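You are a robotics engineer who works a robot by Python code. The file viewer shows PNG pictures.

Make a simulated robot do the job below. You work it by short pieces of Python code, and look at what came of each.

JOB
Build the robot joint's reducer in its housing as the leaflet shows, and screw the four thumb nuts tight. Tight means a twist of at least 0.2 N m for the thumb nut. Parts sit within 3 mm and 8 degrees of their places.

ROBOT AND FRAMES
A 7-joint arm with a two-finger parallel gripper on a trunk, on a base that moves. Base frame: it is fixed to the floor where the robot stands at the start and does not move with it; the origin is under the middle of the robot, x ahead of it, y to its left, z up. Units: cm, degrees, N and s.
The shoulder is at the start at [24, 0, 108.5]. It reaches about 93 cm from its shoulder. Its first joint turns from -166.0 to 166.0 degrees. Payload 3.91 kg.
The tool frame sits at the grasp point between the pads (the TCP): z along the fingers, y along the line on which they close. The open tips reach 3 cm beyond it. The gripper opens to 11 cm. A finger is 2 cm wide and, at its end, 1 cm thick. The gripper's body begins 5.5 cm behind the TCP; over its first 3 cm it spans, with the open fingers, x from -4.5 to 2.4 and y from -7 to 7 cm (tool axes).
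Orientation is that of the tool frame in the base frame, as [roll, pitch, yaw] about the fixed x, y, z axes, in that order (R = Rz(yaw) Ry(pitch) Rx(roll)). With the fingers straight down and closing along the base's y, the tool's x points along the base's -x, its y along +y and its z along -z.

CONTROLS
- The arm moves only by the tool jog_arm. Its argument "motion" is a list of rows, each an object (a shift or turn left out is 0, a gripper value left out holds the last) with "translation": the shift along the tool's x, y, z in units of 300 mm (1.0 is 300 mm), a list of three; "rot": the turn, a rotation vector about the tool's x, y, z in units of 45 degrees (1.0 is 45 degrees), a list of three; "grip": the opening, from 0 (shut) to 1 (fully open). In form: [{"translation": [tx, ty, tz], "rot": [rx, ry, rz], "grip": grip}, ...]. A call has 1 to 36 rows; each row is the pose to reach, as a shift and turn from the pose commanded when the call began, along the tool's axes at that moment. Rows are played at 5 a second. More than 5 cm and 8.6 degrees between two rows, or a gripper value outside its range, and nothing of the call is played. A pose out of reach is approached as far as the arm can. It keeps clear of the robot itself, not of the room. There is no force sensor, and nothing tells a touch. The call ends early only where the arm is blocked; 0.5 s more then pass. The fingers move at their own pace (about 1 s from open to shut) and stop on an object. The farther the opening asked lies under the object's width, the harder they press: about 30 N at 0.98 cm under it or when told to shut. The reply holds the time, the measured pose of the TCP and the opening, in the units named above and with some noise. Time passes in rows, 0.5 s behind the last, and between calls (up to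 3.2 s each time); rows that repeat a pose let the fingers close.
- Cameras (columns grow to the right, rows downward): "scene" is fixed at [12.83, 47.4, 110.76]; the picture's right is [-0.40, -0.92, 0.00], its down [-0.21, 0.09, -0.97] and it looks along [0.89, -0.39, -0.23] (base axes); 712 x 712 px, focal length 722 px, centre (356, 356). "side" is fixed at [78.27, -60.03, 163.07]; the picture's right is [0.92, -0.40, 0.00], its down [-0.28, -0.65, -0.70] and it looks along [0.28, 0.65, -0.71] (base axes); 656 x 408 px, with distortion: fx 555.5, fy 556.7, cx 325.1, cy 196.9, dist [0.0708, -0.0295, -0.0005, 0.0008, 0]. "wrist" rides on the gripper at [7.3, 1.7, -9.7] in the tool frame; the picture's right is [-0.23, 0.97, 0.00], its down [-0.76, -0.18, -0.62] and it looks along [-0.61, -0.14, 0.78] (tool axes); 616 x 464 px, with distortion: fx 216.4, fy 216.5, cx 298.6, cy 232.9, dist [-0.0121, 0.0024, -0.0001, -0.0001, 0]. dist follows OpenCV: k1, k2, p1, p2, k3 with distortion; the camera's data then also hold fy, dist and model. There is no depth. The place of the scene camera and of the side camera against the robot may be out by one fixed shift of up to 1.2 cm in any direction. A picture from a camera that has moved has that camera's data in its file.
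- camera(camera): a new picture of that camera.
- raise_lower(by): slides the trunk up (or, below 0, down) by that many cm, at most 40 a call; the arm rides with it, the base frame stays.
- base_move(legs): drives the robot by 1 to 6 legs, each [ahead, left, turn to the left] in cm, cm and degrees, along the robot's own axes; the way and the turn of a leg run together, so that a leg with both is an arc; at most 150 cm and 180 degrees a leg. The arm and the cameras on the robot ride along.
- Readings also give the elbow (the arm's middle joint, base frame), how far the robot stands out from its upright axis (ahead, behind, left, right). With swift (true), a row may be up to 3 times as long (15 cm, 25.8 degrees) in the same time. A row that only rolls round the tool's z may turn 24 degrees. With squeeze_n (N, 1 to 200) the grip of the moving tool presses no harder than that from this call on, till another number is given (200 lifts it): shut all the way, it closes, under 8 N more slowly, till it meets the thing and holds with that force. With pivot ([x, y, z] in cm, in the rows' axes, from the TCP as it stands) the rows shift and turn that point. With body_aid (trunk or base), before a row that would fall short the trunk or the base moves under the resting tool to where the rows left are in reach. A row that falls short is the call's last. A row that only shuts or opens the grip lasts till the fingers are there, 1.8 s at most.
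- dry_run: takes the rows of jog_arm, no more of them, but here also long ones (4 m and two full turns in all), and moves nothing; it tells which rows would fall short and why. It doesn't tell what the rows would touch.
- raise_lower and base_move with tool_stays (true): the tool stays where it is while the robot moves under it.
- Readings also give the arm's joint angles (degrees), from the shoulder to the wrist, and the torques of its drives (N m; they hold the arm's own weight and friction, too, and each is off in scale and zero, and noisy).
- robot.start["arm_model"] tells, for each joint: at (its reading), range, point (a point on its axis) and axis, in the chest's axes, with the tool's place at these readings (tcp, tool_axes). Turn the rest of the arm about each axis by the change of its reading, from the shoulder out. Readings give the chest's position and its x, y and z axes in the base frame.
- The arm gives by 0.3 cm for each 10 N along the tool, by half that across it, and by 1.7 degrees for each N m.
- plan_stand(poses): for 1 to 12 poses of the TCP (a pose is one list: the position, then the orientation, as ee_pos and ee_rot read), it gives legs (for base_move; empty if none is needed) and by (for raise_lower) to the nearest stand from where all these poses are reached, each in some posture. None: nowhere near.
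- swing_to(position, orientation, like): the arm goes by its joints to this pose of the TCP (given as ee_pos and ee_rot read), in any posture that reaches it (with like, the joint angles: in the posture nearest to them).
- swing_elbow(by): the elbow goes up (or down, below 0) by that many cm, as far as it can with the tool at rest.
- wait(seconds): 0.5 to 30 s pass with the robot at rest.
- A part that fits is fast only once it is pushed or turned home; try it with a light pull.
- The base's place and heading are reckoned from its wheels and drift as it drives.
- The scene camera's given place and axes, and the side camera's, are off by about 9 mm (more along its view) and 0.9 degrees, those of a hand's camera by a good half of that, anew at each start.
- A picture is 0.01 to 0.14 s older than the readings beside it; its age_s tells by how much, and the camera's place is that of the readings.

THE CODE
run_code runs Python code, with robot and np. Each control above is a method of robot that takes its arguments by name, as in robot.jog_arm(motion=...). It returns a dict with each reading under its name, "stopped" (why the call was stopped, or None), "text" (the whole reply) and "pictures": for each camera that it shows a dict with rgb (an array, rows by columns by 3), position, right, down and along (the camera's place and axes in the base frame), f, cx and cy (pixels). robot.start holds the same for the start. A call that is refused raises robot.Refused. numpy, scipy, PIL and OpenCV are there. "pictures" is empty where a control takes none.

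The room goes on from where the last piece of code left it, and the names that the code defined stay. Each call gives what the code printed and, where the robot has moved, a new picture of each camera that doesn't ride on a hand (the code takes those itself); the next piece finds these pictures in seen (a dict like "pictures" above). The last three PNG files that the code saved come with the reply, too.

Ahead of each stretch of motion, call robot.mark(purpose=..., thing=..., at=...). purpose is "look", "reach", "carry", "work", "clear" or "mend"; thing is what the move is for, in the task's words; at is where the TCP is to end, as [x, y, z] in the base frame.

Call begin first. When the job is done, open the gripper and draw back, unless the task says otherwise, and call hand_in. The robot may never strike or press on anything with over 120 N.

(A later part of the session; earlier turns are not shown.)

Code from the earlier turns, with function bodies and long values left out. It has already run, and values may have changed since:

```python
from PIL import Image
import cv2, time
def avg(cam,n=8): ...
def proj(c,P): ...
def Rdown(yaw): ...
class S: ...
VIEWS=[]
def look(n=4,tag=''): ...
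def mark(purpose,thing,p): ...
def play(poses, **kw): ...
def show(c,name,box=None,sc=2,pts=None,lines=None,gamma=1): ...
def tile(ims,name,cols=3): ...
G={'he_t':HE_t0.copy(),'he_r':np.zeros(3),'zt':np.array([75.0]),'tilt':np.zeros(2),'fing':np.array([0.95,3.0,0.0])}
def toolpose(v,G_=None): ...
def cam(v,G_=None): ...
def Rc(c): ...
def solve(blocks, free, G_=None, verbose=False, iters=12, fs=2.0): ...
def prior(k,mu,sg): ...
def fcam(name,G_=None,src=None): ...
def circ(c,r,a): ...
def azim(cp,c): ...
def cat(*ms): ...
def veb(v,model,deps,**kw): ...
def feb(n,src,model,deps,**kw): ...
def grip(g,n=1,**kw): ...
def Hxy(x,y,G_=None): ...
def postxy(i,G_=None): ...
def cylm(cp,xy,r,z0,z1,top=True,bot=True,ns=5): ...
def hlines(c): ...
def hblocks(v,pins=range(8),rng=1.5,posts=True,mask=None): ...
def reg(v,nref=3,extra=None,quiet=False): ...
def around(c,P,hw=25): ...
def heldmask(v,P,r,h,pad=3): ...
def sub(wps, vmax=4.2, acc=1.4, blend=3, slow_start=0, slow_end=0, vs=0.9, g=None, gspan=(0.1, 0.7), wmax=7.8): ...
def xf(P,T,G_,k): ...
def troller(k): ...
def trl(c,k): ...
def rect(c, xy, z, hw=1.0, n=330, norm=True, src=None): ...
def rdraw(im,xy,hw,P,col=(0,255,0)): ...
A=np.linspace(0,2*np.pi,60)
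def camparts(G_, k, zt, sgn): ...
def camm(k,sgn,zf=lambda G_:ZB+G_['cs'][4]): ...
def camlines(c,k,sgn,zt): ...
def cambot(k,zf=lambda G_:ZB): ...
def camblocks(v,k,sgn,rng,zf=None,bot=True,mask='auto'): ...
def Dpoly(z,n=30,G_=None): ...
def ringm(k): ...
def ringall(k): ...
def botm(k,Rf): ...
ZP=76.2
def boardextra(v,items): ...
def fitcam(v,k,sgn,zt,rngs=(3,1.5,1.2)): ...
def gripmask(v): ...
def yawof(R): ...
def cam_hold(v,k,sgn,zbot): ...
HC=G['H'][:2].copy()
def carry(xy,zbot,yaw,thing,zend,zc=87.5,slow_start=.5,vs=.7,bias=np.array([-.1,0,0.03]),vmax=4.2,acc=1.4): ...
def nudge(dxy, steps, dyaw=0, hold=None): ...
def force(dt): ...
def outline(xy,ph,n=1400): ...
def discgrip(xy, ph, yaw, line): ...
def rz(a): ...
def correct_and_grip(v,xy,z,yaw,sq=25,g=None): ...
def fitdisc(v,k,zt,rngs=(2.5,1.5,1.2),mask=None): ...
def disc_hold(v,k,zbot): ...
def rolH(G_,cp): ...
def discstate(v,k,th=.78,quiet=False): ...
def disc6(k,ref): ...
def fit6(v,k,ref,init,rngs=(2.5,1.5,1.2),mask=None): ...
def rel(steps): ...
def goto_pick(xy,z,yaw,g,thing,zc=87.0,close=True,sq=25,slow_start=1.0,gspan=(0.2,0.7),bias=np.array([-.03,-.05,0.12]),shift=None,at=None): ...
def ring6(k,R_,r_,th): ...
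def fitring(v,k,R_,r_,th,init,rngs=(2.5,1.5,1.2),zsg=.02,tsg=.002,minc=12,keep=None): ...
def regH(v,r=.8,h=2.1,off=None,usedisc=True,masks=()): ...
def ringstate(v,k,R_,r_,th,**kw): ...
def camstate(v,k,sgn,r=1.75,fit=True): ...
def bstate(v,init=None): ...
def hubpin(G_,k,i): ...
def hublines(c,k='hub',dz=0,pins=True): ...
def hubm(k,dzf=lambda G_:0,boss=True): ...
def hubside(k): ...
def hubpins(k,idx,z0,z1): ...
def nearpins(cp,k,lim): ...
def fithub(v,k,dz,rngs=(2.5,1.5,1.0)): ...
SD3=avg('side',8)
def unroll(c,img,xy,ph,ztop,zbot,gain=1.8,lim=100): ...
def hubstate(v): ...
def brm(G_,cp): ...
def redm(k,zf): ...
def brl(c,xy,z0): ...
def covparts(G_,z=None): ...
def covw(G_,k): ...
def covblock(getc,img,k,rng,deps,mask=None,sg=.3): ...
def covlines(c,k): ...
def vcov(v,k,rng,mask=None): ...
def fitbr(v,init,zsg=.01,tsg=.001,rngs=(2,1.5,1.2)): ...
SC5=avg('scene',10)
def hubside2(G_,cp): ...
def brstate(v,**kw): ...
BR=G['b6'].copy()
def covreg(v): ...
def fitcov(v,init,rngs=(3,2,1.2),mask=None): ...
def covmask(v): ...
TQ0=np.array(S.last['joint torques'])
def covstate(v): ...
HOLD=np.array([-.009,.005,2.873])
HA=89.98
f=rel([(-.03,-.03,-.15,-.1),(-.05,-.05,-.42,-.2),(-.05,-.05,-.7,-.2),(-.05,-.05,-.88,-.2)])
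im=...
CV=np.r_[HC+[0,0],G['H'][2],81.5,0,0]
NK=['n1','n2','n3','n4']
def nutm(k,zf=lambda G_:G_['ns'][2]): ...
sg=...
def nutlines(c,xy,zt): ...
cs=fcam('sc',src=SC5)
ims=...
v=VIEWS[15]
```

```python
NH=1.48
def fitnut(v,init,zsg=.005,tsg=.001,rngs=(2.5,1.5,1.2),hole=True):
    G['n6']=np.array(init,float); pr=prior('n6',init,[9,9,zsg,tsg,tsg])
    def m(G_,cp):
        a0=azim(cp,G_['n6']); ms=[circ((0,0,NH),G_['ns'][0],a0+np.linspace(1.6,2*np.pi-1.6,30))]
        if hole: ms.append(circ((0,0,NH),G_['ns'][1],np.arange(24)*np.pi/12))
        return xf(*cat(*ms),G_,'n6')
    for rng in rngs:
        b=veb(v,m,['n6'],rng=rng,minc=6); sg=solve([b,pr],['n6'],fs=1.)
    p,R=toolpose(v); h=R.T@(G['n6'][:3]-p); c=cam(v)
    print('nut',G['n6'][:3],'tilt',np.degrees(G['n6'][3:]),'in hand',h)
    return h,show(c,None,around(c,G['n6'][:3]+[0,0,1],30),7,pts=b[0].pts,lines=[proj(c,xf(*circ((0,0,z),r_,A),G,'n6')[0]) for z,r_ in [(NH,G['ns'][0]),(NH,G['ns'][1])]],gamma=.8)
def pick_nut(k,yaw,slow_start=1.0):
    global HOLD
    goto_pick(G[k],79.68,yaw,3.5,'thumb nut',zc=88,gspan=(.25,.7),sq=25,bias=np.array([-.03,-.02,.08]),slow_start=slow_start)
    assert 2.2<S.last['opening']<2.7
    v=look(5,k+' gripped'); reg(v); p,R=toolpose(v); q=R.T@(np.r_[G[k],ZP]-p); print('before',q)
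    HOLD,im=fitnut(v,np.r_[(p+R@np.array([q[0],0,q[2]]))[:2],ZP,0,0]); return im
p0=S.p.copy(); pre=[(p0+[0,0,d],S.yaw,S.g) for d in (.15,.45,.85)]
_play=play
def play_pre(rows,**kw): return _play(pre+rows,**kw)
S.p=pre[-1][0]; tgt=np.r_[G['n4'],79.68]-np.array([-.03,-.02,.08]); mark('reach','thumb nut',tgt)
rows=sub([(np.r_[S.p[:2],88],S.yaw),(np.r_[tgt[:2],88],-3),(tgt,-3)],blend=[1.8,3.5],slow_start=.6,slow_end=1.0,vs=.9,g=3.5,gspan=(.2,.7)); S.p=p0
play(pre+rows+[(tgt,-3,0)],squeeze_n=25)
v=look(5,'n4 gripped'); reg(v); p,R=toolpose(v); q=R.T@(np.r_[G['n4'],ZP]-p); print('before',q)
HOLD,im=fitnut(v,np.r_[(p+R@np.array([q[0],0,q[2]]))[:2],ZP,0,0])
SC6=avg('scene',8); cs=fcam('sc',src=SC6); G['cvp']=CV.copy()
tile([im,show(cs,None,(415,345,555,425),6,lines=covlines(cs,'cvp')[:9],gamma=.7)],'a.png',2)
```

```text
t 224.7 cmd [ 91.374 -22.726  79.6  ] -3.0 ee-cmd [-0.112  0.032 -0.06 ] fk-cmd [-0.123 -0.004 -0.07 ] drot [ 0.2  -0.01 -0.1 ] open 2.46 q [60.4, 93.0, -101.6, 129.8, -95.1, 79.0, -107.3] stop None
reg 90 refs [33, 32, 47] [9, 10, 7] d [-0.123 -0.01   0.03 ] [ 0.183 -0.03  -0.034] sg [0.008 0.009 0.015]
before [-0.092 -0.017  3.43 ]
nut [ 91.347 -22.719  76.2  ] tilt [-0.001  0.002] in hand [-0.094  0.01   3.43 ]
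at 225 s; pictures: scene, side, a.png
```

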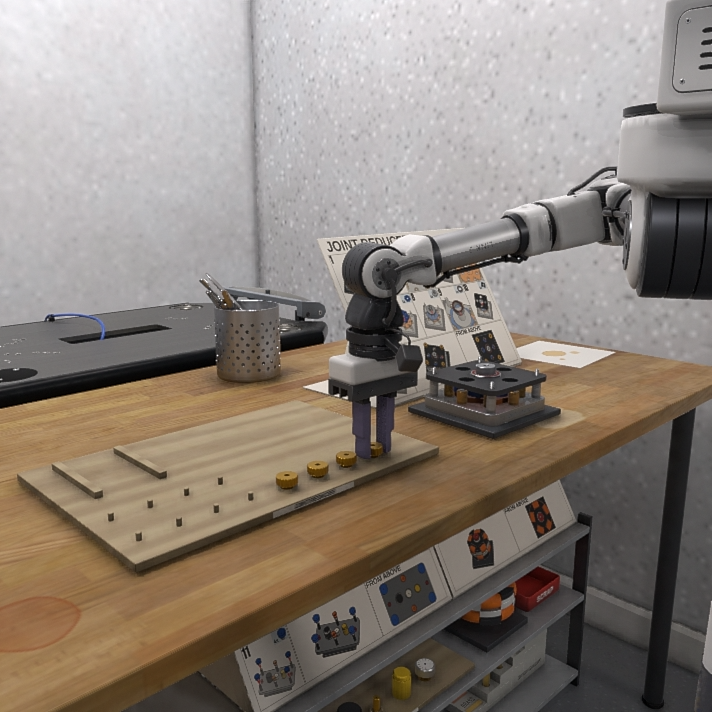

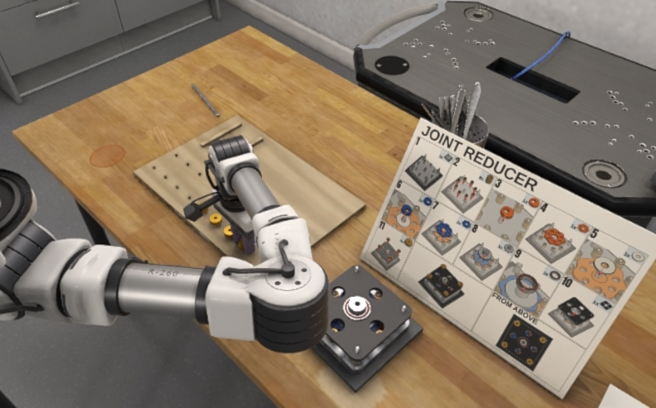

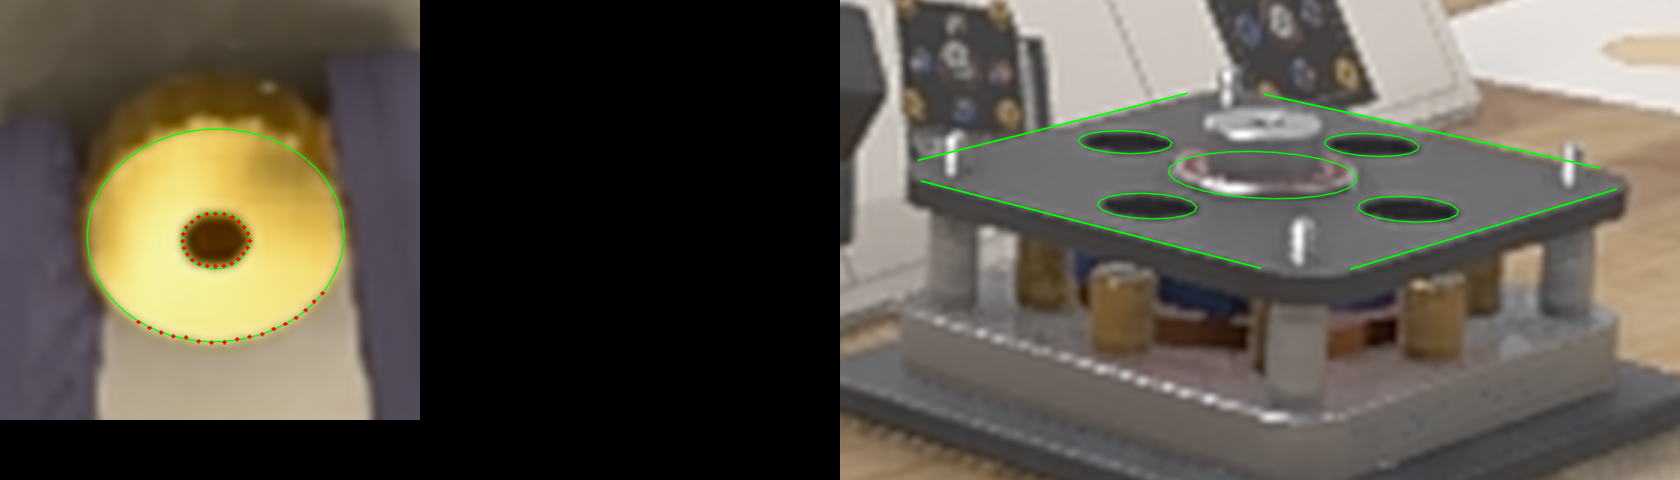

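```python
ZS=82.43; NUTS={}
def covhull(v):
    c=cam(v); m=gripmask(v); P=np.array([[*Hxy(x,y),z] for x in np.linspace(-7.1,7.1,8) for y in np.linspace(-7.1,7.1,8) for z in (80.7,81.5)])
    X=(P-c['position'])@Rc(c); P=P[X[:,2]>.25*np.linalg.norm(X,axis=1)]
    cv2.fillConvexPoly(m,cv2.convexHull(np.round(proj(c,P)).astype(np.int32)),1); return cv2.dilate(m,np.ones((5,5),np.uint8))
def topmask(v,j):
    m=gripmask(v)|heldmask(v,np.r_[HC,81.5],2.45,1.45,1)|heldmask(v,np.r_[postxy(j),81.5],1.4,3.0,2)
    for i in range(4): m|=heldmask(v,np.r_[postxy(i),81.5],1.35 if i in NUTS else .4,1.5 if i in NUTS else 1.0,1)
    return m
def studm(idx): return lambda G_,cp:cat(*[cylm(cp,postxy(i,G_),.285,81.5,ZS,bot=False,ns=5) for i in idx])
def regN(v,j,fitcover=False,quiet=False):
    def ex():
        m=covhull(v)|heldmask(v,np.r_[postxy(j),81.5],1.4,3.0,2); B=hblocks(v,pins=[],posts=False,mask=m)
        idx=[i for i in range(4) if i!=j and i not in NUTS]
        if idx: B.append(veb(v,studm(idx),[],rng=1.5,sg=.5,minc=10))
        if not fitcover: B.append(vcov(v,'cvp',2.0,topmask(v,j)))
        return B
    reg(v,extra=ex,quiet=quiet)
    if fitcover:
        for rng in (2,1.2): b=vcov(v,'cvp',rng,topmask(v,j)); solve([b,prior('cvp',CV,[9,9,9,.03,.001,.001])],['cvp'],fs=1.)
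        print('cover',G['cvp'][:2]-HC,np.degrees(G['cvp'][2]-G['H'][2]),G['cvp'][3])
def nutstate(v,j,fitcover=False,dz=0,**kw):
    regN(v,j,fitcover); p,R=toolpose(v); h,im=fitnut(v,np.r_[p+R@HOLD+[0,0,dz],0,0],**kw); print('off stud',G['n6'][:2]-postxy(j),'tool',p[:2]-postxy(j)); return im
carry(postxy(0),ZS+.35,5,'thumb nut',81.5,zc=88.6,slow_start=.8,bias=np.array([-.08,0,.06]))
v=look(6,'n over A'); im=nutstate(v,0,True); c=cam(v)
tile([im,show(c,None,(100,0,520,290),2.5,lines=covlines(c,'cvp')+hlines(c)[-8:]+[proj(c,circ((*postxy(j),ZS-.04),.28,A)[0]) for j in range(4)],gamma=.7)],'a.png',2)
```

```text
t 227.7 cmd [ 99.767 -44.817  86.15 ] 5.0 ee-cmd [ 0.071 -0.227 -0.18 ] fk-cmd [-0.018 -0.098 -0.046] drot [0. 0. 0.] open 2.46 q [76.6, 95.4, -93.1, 105.7, -85.6, 85.6, -156.2] stop None
reg 91 refs [27, 63, 60] [10, 5, 5] d [-0.028 -0.072  0.024] [-0.004 -0.036  0.027] sg [0.008 0.008 0.009]
cover [-0.027 -0.069] 0.003905830514148866 81.48084158240137
nut [ 99.841 -44.874  82.744] tilt [-0. -0.] in hand [-0.1    0.007  3.43 ]
off stud [ 0.061 -0.075] tool [-0.041 -0.091]
at 228 s; pictures: scene, side
```

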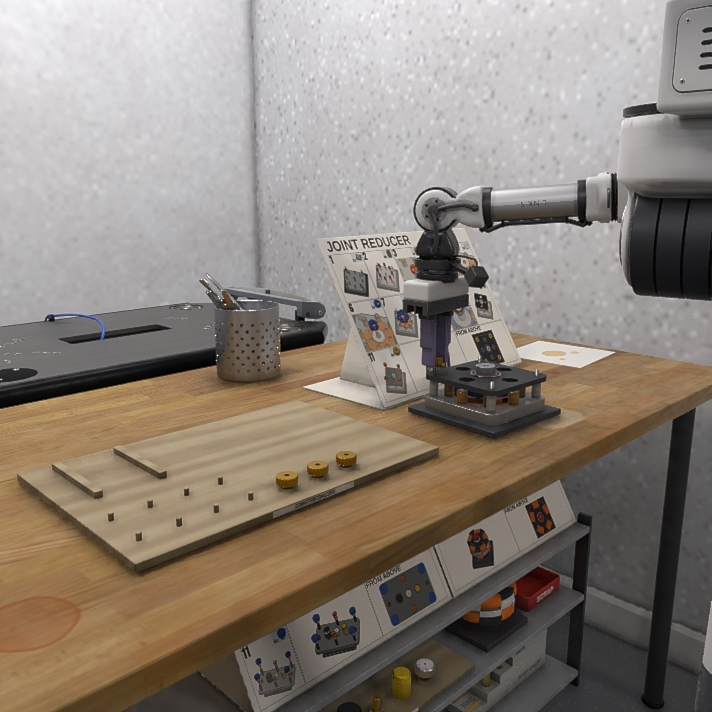

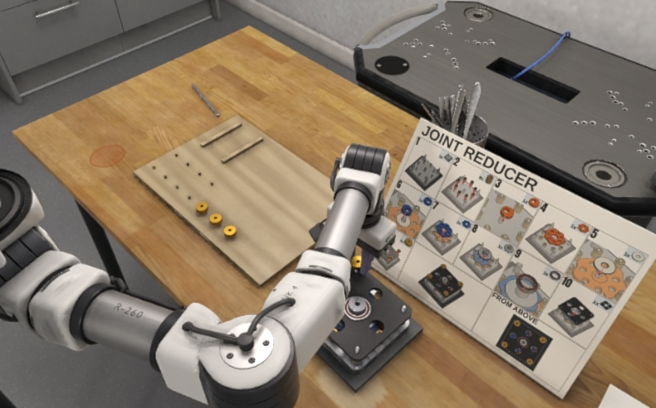

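```python
v=look(6,'n4 hover again'); im=nutstate(v,0)
Image.fromarray(im).save('a.png')
Image.fromarray(v['rgb']).resize((1232,928),Image.LANCZOS).save('b.png')
import glob; print(sorted(glob.glob('*.png'))[:80])
print([k for k in robot.start.keys()])
```

```text
reg 92 refs [91, 27, 63] [16, 10, 5] d [-0.026 -0.072  0.022] [-0.011 -0.027  0.025] sg [0.004 0.003 0.004]
nut [ 99.843 -44.873  82.741] tilt [-0.  0.] in hand [-0.101  0.008  3.43 ]
off stud [ 0.063 -0.075] tool [-0.039 -0.09 ]
['a.png', 'b.png', 'c.png', 'w.png']
['stopped', 'text', 'time_s', 'ee_pos', 'ee_rot', 'opening', 'joint angles', 'joint torques', 'elbow', 'trunk travel left (down, up)', 'robot x, y, heading', 'stands out', 'chest position', 'chest axes', 'pictures', 'arm_model']
at 228 s; pictures: a.png, b.png
```

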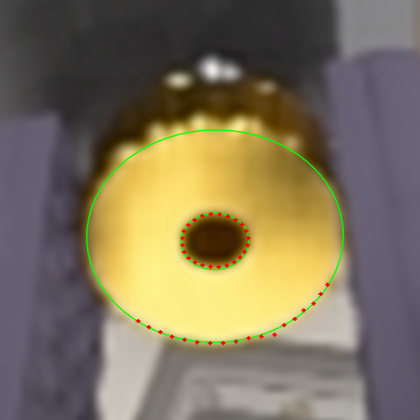

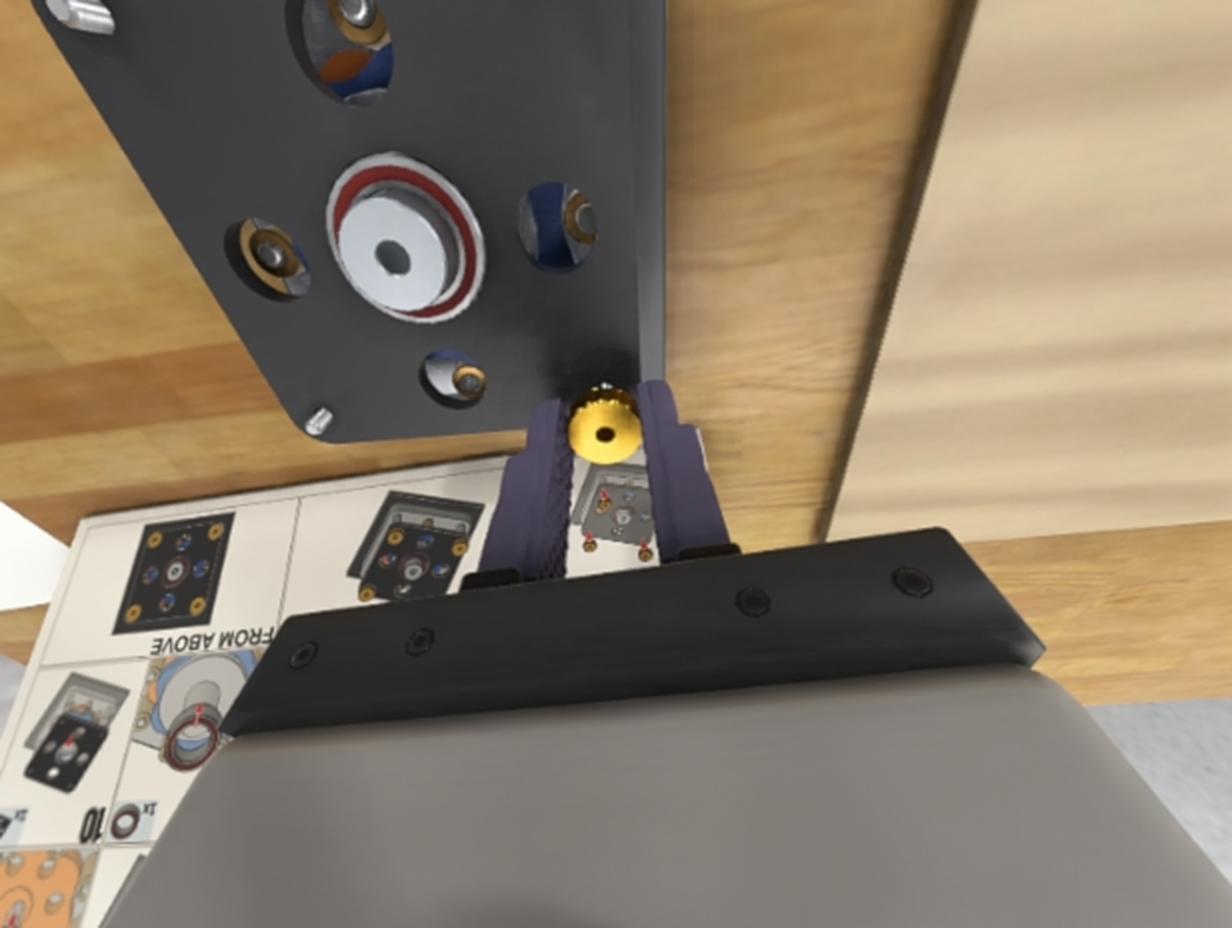

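```python
TQ0=np.array(S.last['joint torques'])
dt=nudge(np.array([-.065,.08]),[0.08,0.28,0.46])
v=look(6,'n4 on stud'); im=nutstate(v,0,zsg=.3)
Image.fromarray(im).save('a.png')
print(toolpose(v)[0])
```

```text
t 228.6 cmd [ 99.702 -44.737  85.69 ] 5.0 ee-cmd [-0.053 -0.158  0.13 ] fk-cmd [-0.066 -0.184  0.034] drot [0. 0. 0.] open 2.46 q [76.7, 95.2, -93.5, 105.9, -85.9, 85.3, -156.0] stop None
dtorque [-0.5  -0.19 -0.26 -0.37 -0.07 -0.04  0.01] force [-0.9 -0.   1. ]
reg 93 refs [91, 92, 27] [15, 15, 9] d [-0.033 -0.106  0.118] [-0.013 -0.042  0.026] sg [0.004 0.004 0.004]
nut [ 99.863 -44.838  82.244] tilt [-0.001 -0.   ] in hand [-0.191 -0.011  3.565]
off stud [ 0.083 -0.039] tool [-0.111 -0.044]
[ 99.669 -44.843  85.808]
at 229 s; pictures: scene, side, a.png
```

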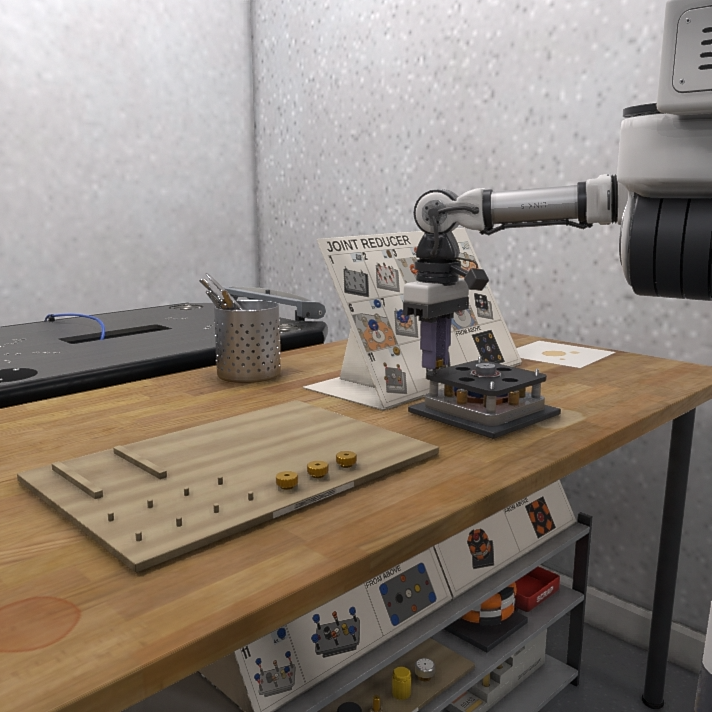

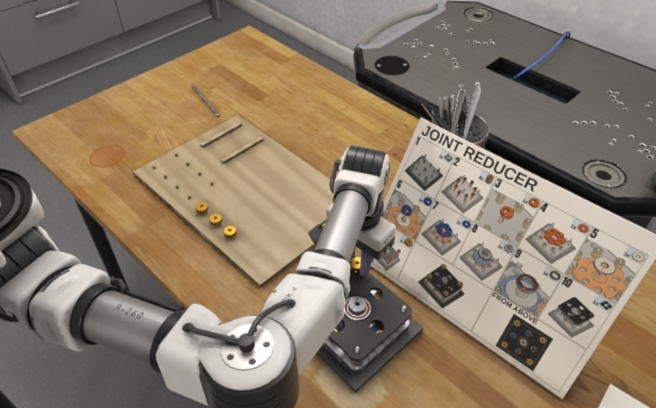

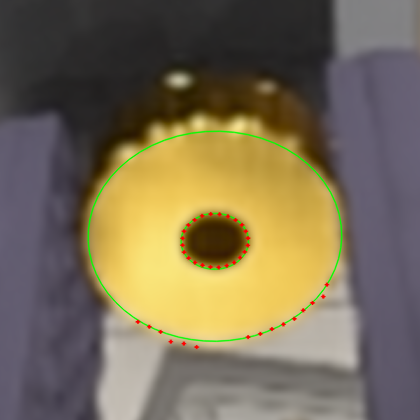

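```python
im0=nutstate(v,0)
f=rel([(0,0.02,-.12),(0,0.02,-.24)])
v=look(6,'n4 on stud 2'); im=nutstate(v,0)
tile([im0,im],'a.png',2)
print(toolpose(v)[0],S.last['joint torques'])
```

```text
reg 93 refs [91, 92, 27] [15, 15, 9] d [-0.034 -0.105  0.118] [-0.014 -0.041  0.026] sg [0.004 0.004 0.004]
nut [ 99.764 -44.829  82.378] tilt [-0.001  0.004] in hand [-0.094  0.006  3.43 ]
off stud [-0.015 -0.03 ] tool [-0.111 -0.043]
t 229.4 cmd [ 99.702 -44.717  85.45 ] 5.0 ee-cmd [ 0.019 -0.185  0.04 ] fk-cmd [-0.038 -0.084  0.023] drot [0. 0. 0.] open 2.46 q [76.6, 95.0, -93.7, 106.0, -86.2, 85.1, -155.9] stop None
force [-1.  -1.1  0.8]
reg 94 refs [93, 91, 92] [15, 15, 15] d [-0.035 -0.027  0.113] [-0.045 -0.049  0.027] sg [0.004 0.003 0.004]
nut [ 99.765 -44.73   82.133] tilt [-0.001  0.003] in hand [-0.095  0.009  3.43 ]
off stud [-0.015  0.069] tool [-0.112  0.054]
[ 99.667 -44.744  85.563] [-0.54, 17.93, 9.99, 1.54, 0.09, 0.05, 0.05]
at 229 s; pictures: scene, side, a.png
```

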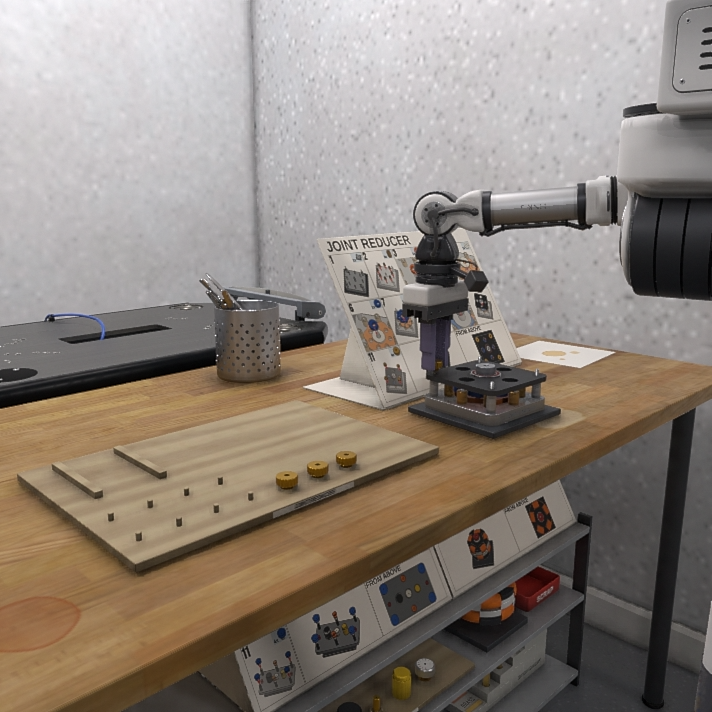

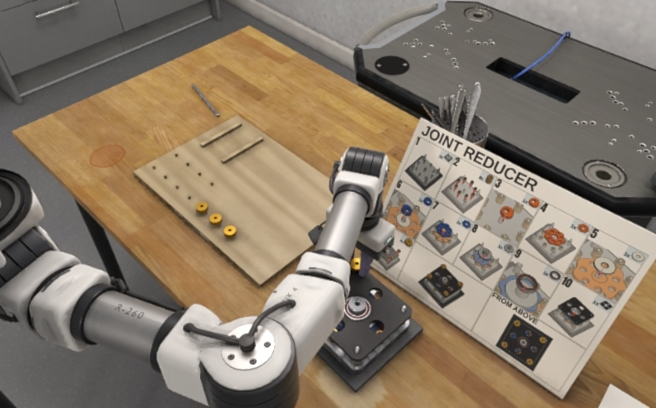

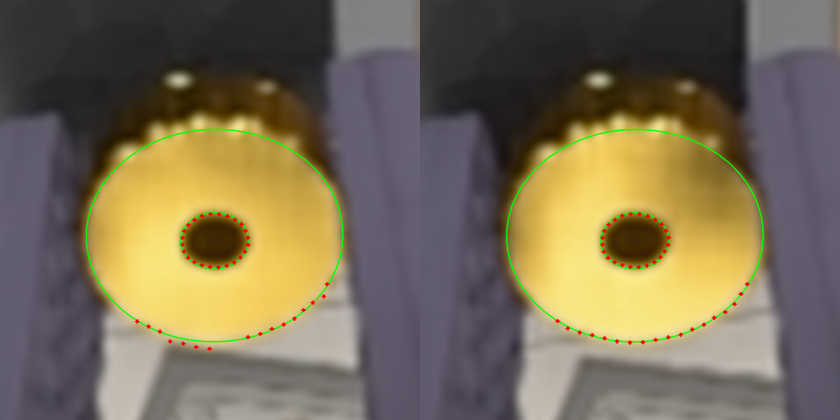

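```python
f=rel([(0,-0.03,-.12),(0,-0.05,-.24)])
v=look(6,'n4 on stud 3'); im=nutstate(v,0)
tile([im],'a.png',1)
print(toolpose(v)[0],S.last['joint torques'])
```

```text
t 229.8 cmd [ 99.702 -44.767  85.21 ] 5.0 ee-cmd [-0.061 -0.039  0.13 ] fk-cmd [-0.075 -0.053  0.097] drot [0. 0. 0.] open 2.46 q [76.6, 94.9, -93.9, 106.0, -86.3, 85.0, -155.9] stop None
force [-2.1 -1.6  4.7]
reg 95 refs [94, 93, 92] [15, 15, 15] d [-0.037 -0.039  0.176] [-0.059 -0.038  0.013] sg [0.004 0.003 0.004]
nut [ 99.734 -44.783  81.955] tilt [0.    0.005] in hand [-0.068  0.02   3.43 ]
off stud [-0.046  0.015] tool [-0.114 -0.007]
[ 99.665 -44.806  85.386] [-1.27, 16.89, 8.65, 1.65, 0.02, -0.1, 0.06]
at 230 s; pictures: scene, side, a.png
```

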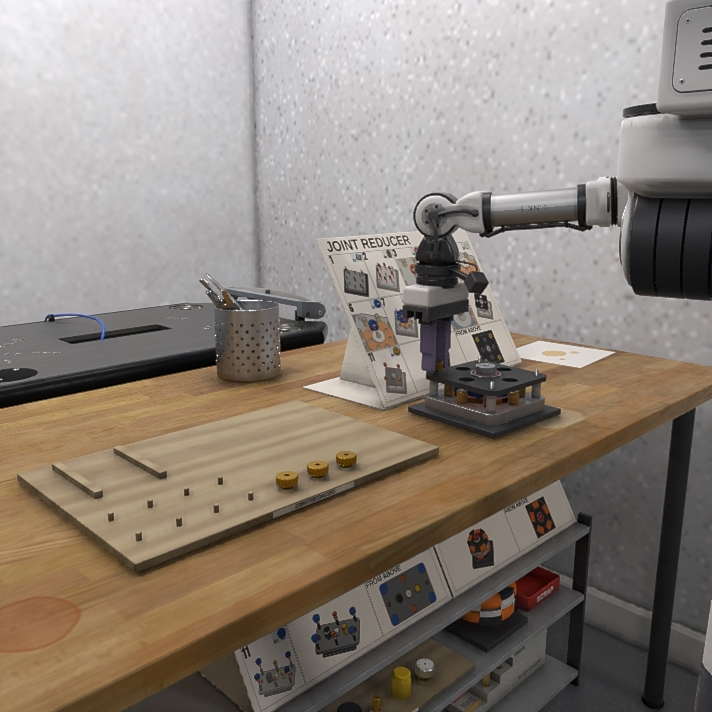

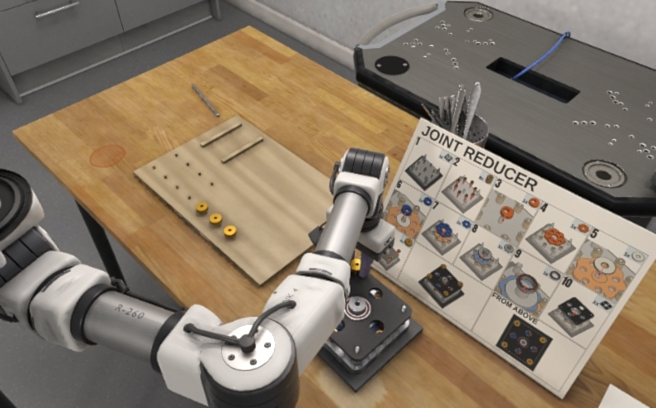

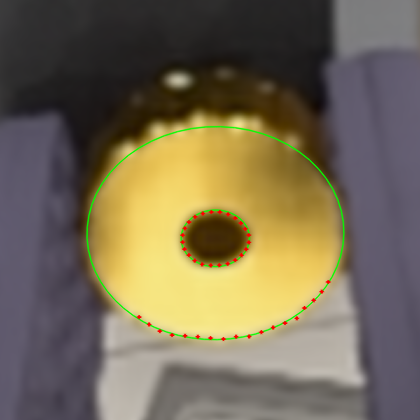

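```python
def turnrows(y1,dz=0,h=(0,0),step=22.,g=None,dxy=(0,0),ease=True):
    y0=S.yaw; D=y1-y0; h=np.r_[h,0]; c=S.p+Rdown(y0)@h
    n=int(np.ceil(abs(D)/step+(1 if ease and abs(D)>2*step else 0)-1e-9)); w=np.ones(n)
    if ease and abs(D)>2*step: w[0]=w[-1]=.5
    f=np.cumsum(w)/w.sum()
    return [(c+np.r_[np.array(dxy)*k,dz*k]-Rdown(y0+D*k)@h,y0+D*k,S.g if g is None else g) for k in f]
mark('work','thumb nut',np.r_[postxy(0),84.8])
rows=turnrows(-306,dz=-.09,h=(-.085,.012))
try:
    play(rows); print('ok plain')
except robot.Refused as e:
    print('refused',e)
```

```text
t 233.4 cmd [ 99.746 -44.823  85.12 ] -306.0 ee-cmd [ 0.055 -0.206  0.04 ] fk-cmd [-0.032 -0.15   0.285] drot [-0.  -0.  -0.2] open 2.46 q [74.9, 105.5, -102.7, 105.9, -78.3, 74.0, 154.0] stop None
ok plain
at 233 s; pictures: scene, side
```

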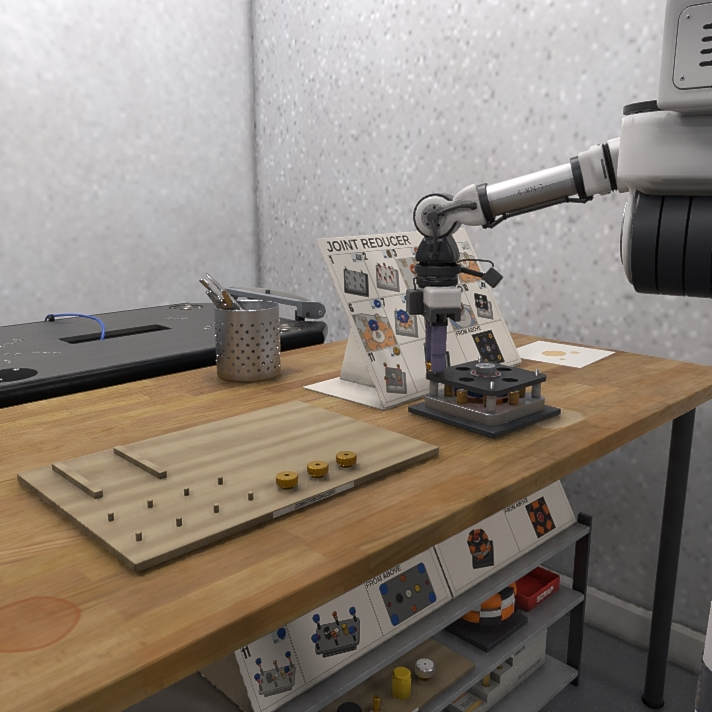

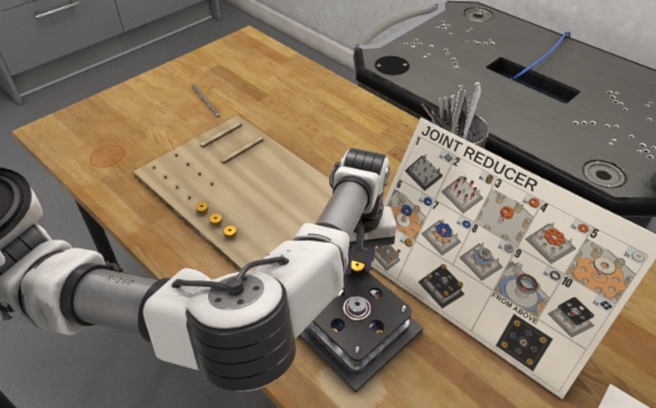

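```python
print(S.last['text'])
v=look(6,'n4 stroke1'); im=nutstate(v,0)
print(toolpose(v)[0])
Image.fromarray(im).save('a.png')
Image.fromarray(v['rgb']).resize((1232,928),Image.LANCZOS).save('b.png')
```

```text
time_s: 233.4
ee_pos: [109.35, -5.51, 85.16]
ee_rot: [-180.0, 0.0, -104.8]
opening: 2.46
joint angles: [74.9, 105.5, -102.7, 105.9, -78.3, 74.0, 154.0]
joint torques: [-0.97, 16.9, 7.71, 1.66, 0.8, 0.35, 0.04]
elbow: [83.63, -29.6, 115.06]
joints allow a turn about the tool's z of: [20.0, -320.0]
trunk travel left (down, up): [-57.4, 10.8]
robot x, y, heading: [38.2, -12.21, 21.4]
stands out: [74.8, 34.0, 34.0, 40.2]
chest position: [50.92, -7.02, 106.3]
chest axes: [[0.9311, 0.3647, 0.0001], [-0.3647, 0.9311, 0.0001], [0.0, -0.0001, 1.0]]
reg 96 refs [90, 32, 33] [10, 9, 8] d [-0.026 -0.062  0.17 ] [-0.095 -0.122 -0.37 ] sg [0.006 0.005 0.007]
nut [ 99.768 -44.816  81.86 ] tilt [0. 0.] in hand [-0.085  0.011  3.43 ]
off stud [-0.012 -0.018] tool [-0.06  -0.087]
[ 99.719 -44.885  85.29 ]
at 233 s; pictures: a.png, b.png
```

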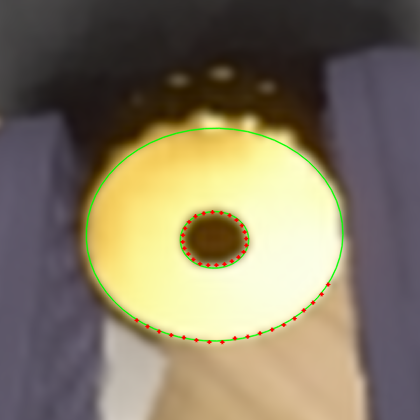

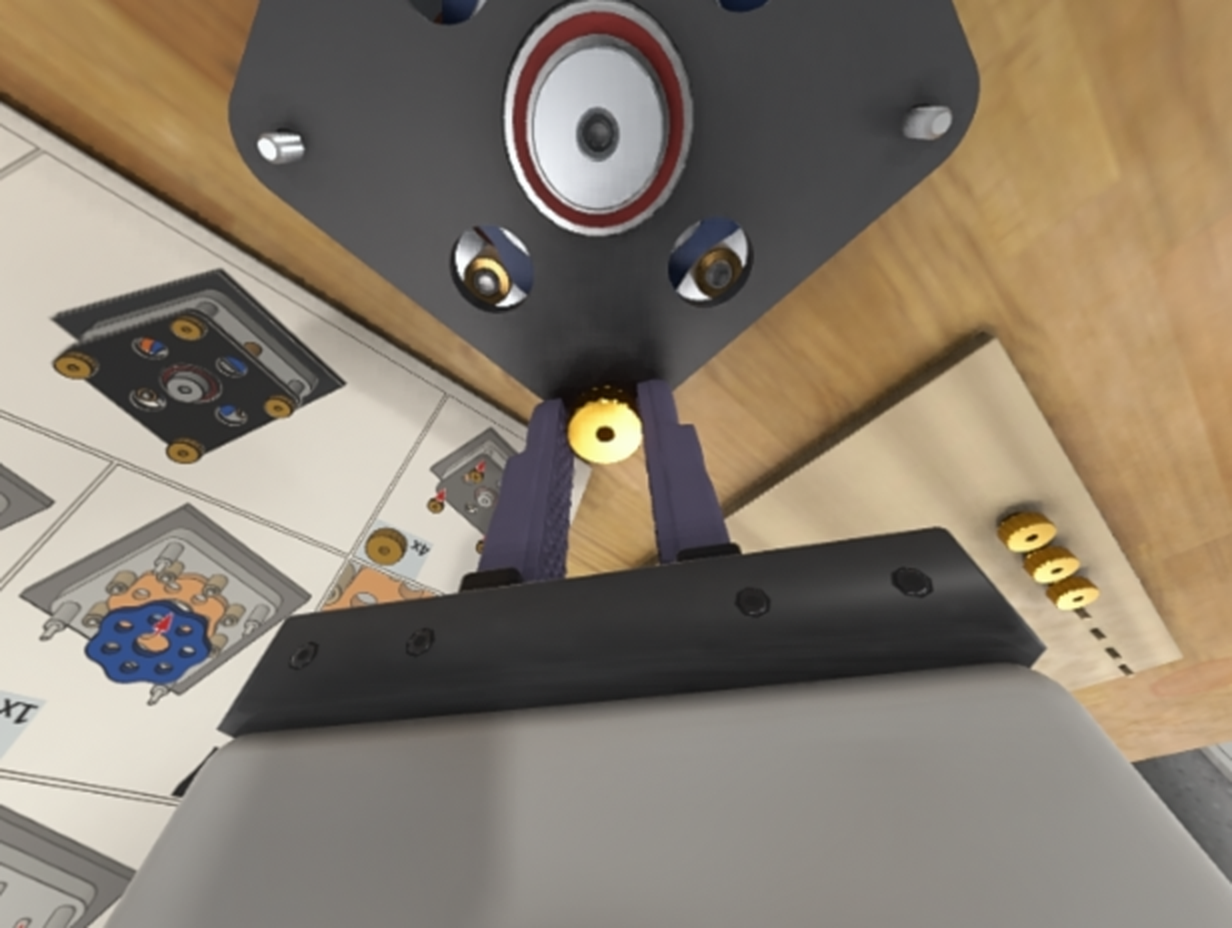

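```python
def windback(y1,c,z,gopen=3.4,step=23.5):
    # open, roll back while centring on c, close
    rows=[(S.p.copy(),S.yaw,gopen)]
    rows+=turnrows(y1,dz=z-S.p[2],dxy=np.array(c)-S.p[:2],g=gopen,step=step)
    rows+=[(rows[-1][0],y1,0)]
    return rows
CA=postxy(0)+[.01,.045]
play(windback(8,CA,85.17),squeeze_n=25)
print(S.last['joint torques'],S.last['elbow'])
v=look(6,'n4 regrip1'); regN(v,0); p,R=toolpose(v); h,im=fitnut(v,np.r_[postxy(0),81.87,0,0],zsg=.1); print('off stud',G['n6'][:2]-postxy(0),'tool',p-np.r_[postxy(0),0])
Image.fromarray(im).save('a.png')
```

```text
t 238.7 cmd [ 99.79  -44.754  85.17 ] 8.0 ee-cmd [ 0.19 -0.12 -0.11] fk-cmd [ 0.064 -0.177  0.025] drot [ 0.3   0.04 -0.2 ] open 2.41 q [76.6, 94.3, -93.4, 105.7, -86.6, 85.4, -159.0] stop None
[-0.27, 18.37, 9.59, 1.47, -0.01, 0.21, 0.04] [83.68, -31.06, 108.58]
reg 97 refs [95, 94, 93] [14, 14, 14] d [ 0.006 -0.058  0.047] [ 0.26  -0.146 -0.113] sg [0.004 0.003 0.004]
nut [ 99.796 -44.8    81.796] tilt [-0.001  0.002] in hand [ 0.008 -0.002  3.421]
off stud [ 0.016 -0.001] tool [ 0.016 -0.013 85.217]
at 239 s; pictures: scene, side, a.png
```

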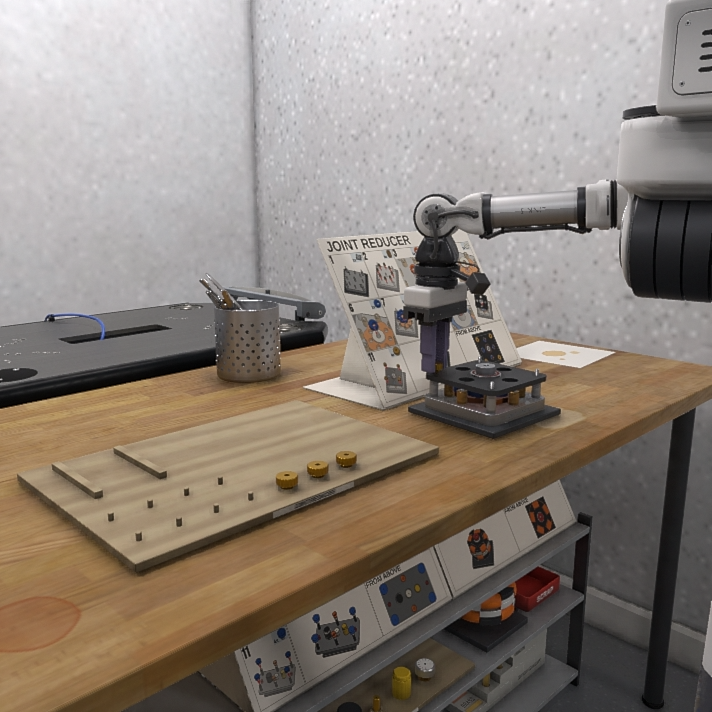

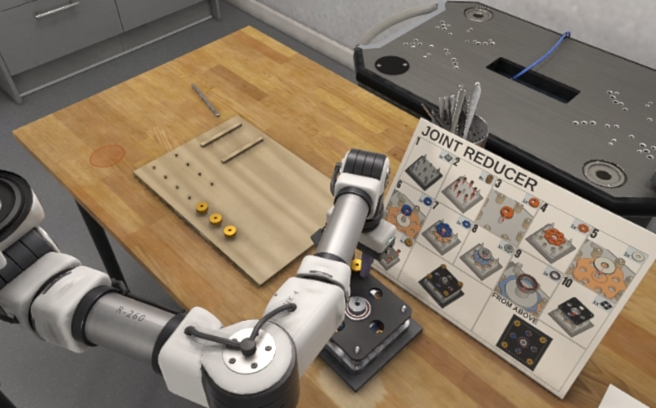

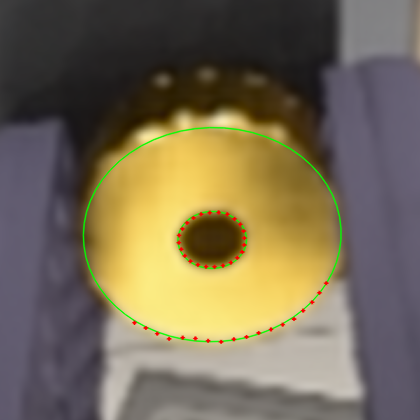

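```python
def nutz(v,j,z0,quiet=True):
    regN(v,j,quiet=quiet); init=np.r_[postxy(j),z0,0,0]; G['n6']=init.copy(); pr=prior('n6',init,[.004,.004,9,.001,.001])
    def m(G_,cp):
        a0=azim(cp,G_['n6']); return xf(*cat(circ((0,0,NH),G_['ns'][0],a0+np.linspace(1.6,2*np.pi-1.6,30)),circ((0,0,NH),G_['ns'][1],np.arange(24)*np.pi/12)),G_,'n6')
    for rng in (2.5,1.5,1.2):
        b=veb(v,m,['n6'],rng=rng,minc=6); solve([b,pr],['n6'],fs=1.)
    p,R=toolpose(v); c=cam(v)
    print('nut z',round(G['n6'][2],3),'off',G['n6'][:2]-postxy(j),'tool',p-np.r_[postxy(j),0],'in hand',R.T@(G['n6'][:3]-p),'yaw',round(yawof(R),2))
    return show(c,None,around(c,G['n6'][:3]+[0,0,1],30),7,pts=b[0].pts,lines=[proj(c,xf(*circ((0,0,z),r_,A),G,'n6')[0]) for z,r_ in [(NH,G['ns'][0]),(NH,G['ns'][1])]],gamma=.8)
ims=[nutz(VIEWS[i],0,z) for i,z in [(95,82),(96,81.87),(97,81.85)]]
play(turnrows(-312,dz=-.10,step=23.5)); print(S.last['joint torques'],S.last['elbow'])
v=look(6,'n4 stroke2'); ims.append(nutz(v,0,81.72)); tile(ims,'a.png',4)
```

```text
nut z 81.895 off [0.001 0.003] tool [-0.114 -0.006 85.385] in hand [-0.113  0.002  3.491] yaw 5.01
nut z 81.831 off [ 0. -0.] tool [-0.06  -0.085 85.289] in hand [-0.105  0.011  3.457] yaw 53.63
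nut z 81.817 off [ 0. -0.] tool [ 0.014 -0.013 85.218] in hand [0.023 0.    3.401] yaw 7.89
t 242.2 cmd [ 99.79  -44.754  85.07 ] -312.0 ee-cmd [ 0.043 -0.138  0.08 ] fk-cmd [-0.076 -0.214  0.062] drot [-0.07  0.07 -0.1 ] open 2.41 q [74.9, 104.9, -102.3, 105.8, -78.6, 74.6, 159.8] stop None
[-0.29, 18.07, 8.24, 2.02, 0.75, 0.68, 0.01] [83.8, -29.53, 114.79]
nut z 81.726 off [ 0.001 -0.001] tool [ 0.021  0.002 85.132] in hand [0.012 0.01  3.406] yaw 48.75
at 242 s; pictures: scene, side, a.png
```

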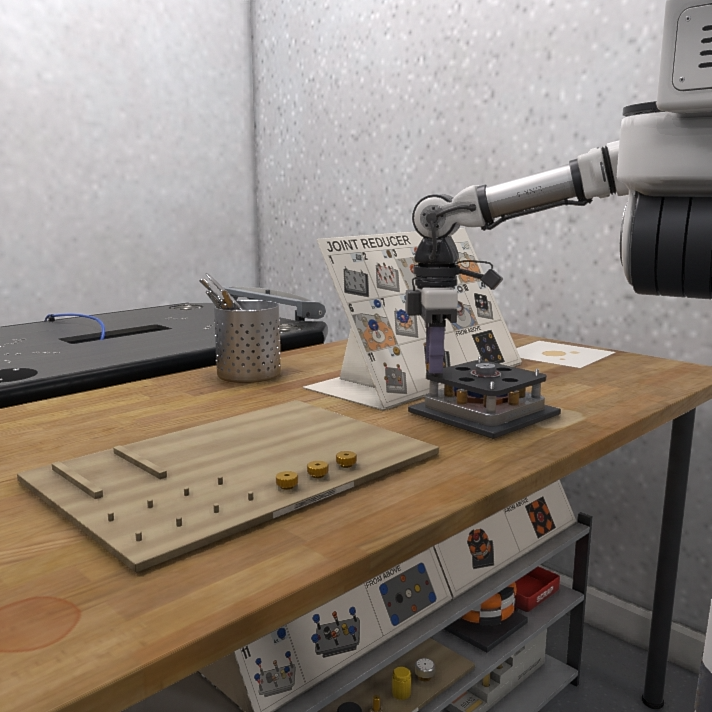

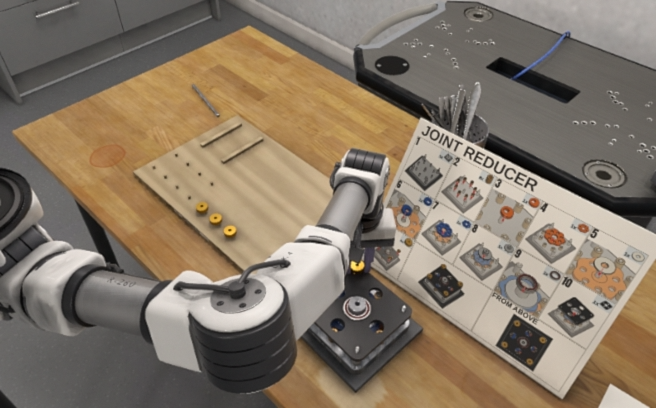

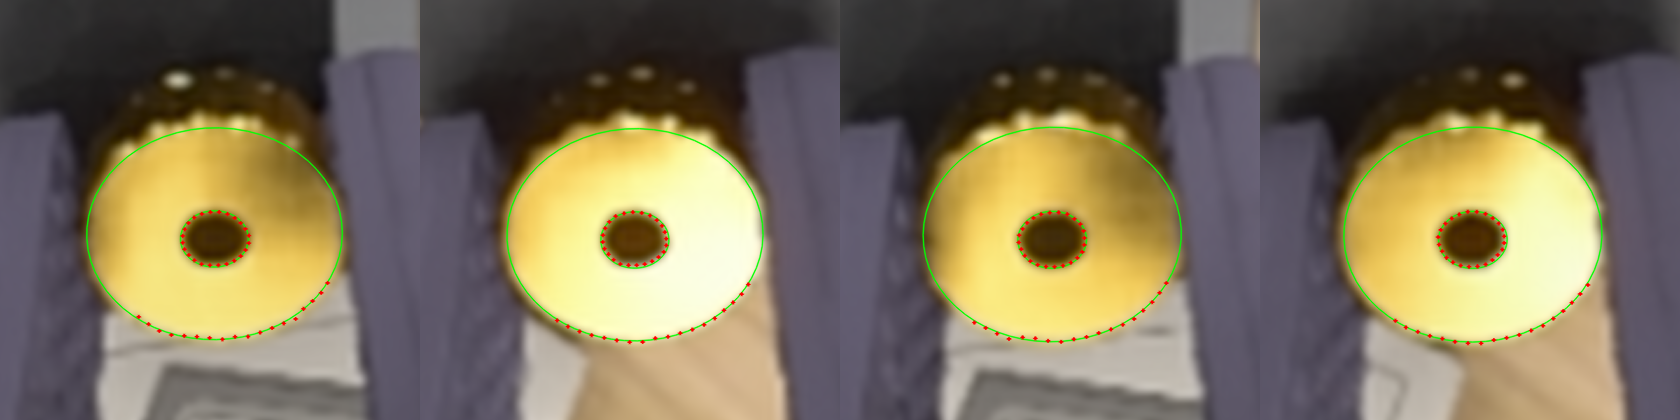

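```python
CA=postxy(0)+[0.0,.045]
play(windback(8,CA,85.08)); 
v=look(5,'n4 regrip2'); ims=[nutz(v,0,81.72)]
play(turnrows(-312,dz=-.09,step=23.5)); print(S.last['joint torques'],S.last['elbow'])
v=look(6,'n4 stroke3'); ims.append(nutz(v,0,81.64)); tile(ims,'a.png',2)
```

```text
t 247.1 cmd [ 99.78  -44.754  85.08 ] 8.0 ee-cmd [ 0.014 -0.155  0.08 ] fk-cmd [ 0.025 -0.035  0.154] drot [-0.09 -0.11  0.1 ] open 2.45 q [76.5, 94.7, -93.6, 106.0, -86.6, 85.2, -159.0] stop None
nut z 81.719 off [0. 0.] tool [-0.04   0.001 85.151] in hand [-0.033 -0.     3.432] yaw 8.19
t 250.5 cmd [ 99.78  -44.754  84.99 ] -312.0 ee-cmd [-0.018 -0.099  0.06 ] fk-cmd [-0.033 -0.176 -0.007] drot [-0.14 -0.01 -0.2 ] open 2.45 q [74.9, 104.6, -102.3, 105.9, -79.0, 74.6, 160.0] stop None
[-1.85, 17.84, 9.38, 1.71, 0.69, -0.12, 0.02] [83.86, -29.4, 114.68]
nut z 81.628 off [ 0.001 -0.002] tool [-0.012 -0.032 85.058] in hand [-0.039  0.016  3.429] yaw 48.81
at 250 s; pictures: scene, side, a.png
```

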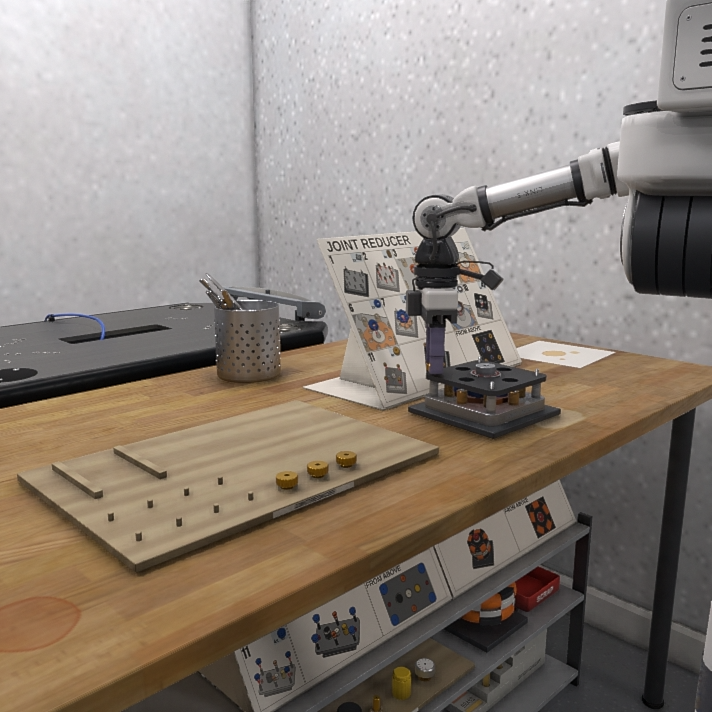

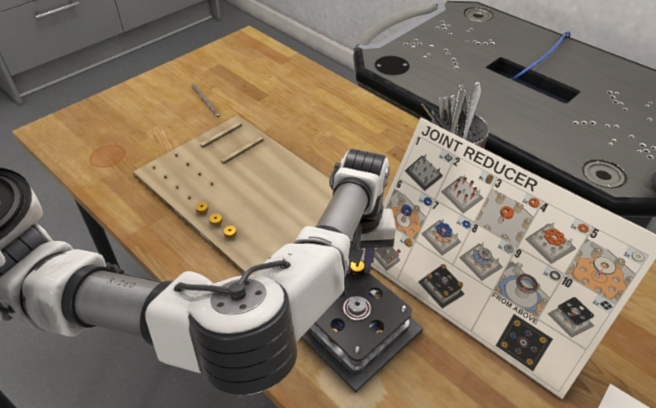

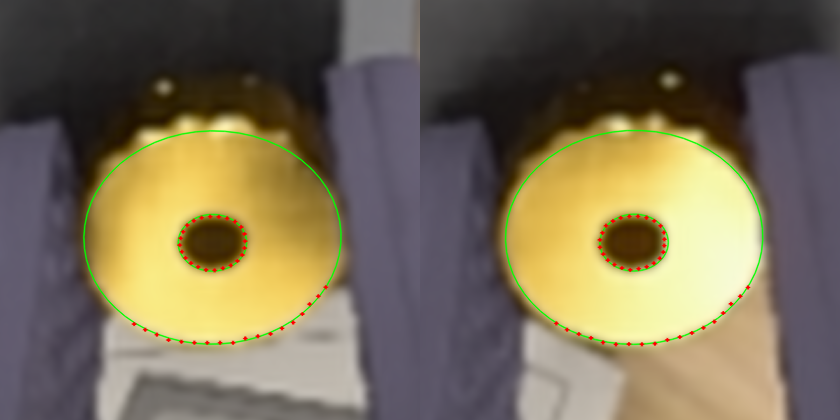

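```python
play(windback(8,CA,84.98),squeeze_n=20); 
v=look(5,'n4 regrip3'); ims=[nutz(v,0,81.63)]
play(turnrows(-312,dz=-.09,step=23.5)); print(S.last['joint torques'],S.last['elbow'])
v=look(6,'n4 stroke4'); ims.append(nutz(v,0,81.54)); tile(ims,'a.png',2)
```

```text
t 255.3 cmd [ 99.78  -44.754  84.98 ] 8.0 ee-cmd [-0.058 -0.094  0.16 ] fk-cmd [-0.106 -0.122 -0.095] drot [ 0.03 -0.2  -0.3 ] open 2.43 q [76.7, 92.9, -94.2, 106.1, -88.4, 85.1, -158.6] stop None
nut z 81.631 off [0.    0.001] tool [-0.131 -0.019 85.065] in hand [-0.122  0.001  3.434] yaw 7.84
t 258.9 cmd [ 99.78  -44.754  84.89 ] -312.0 ee-cmd [ 0.042 -0.112  0.12 ] fk-cmd [-0.116 -0.142  0.091] drot [-0.21 -0.08 -0.3 ] open 2.44 q [75.6, 98.9, -99.5, 105.8, -84.0, 78.6, 161.1] stop None
[-2.07, 17.0, 9.1, 2.24, 0.71, -0.05, 0.02] [83.92, -30.18, 112.18]
nut z 81.549 off [ 0.001 -0.001] tool [-0.027 -0.058 84.972] in hand [-0.058  0.018  3.424] yaw 47.67
at 259 s; pictures: scene, side, a.png
```

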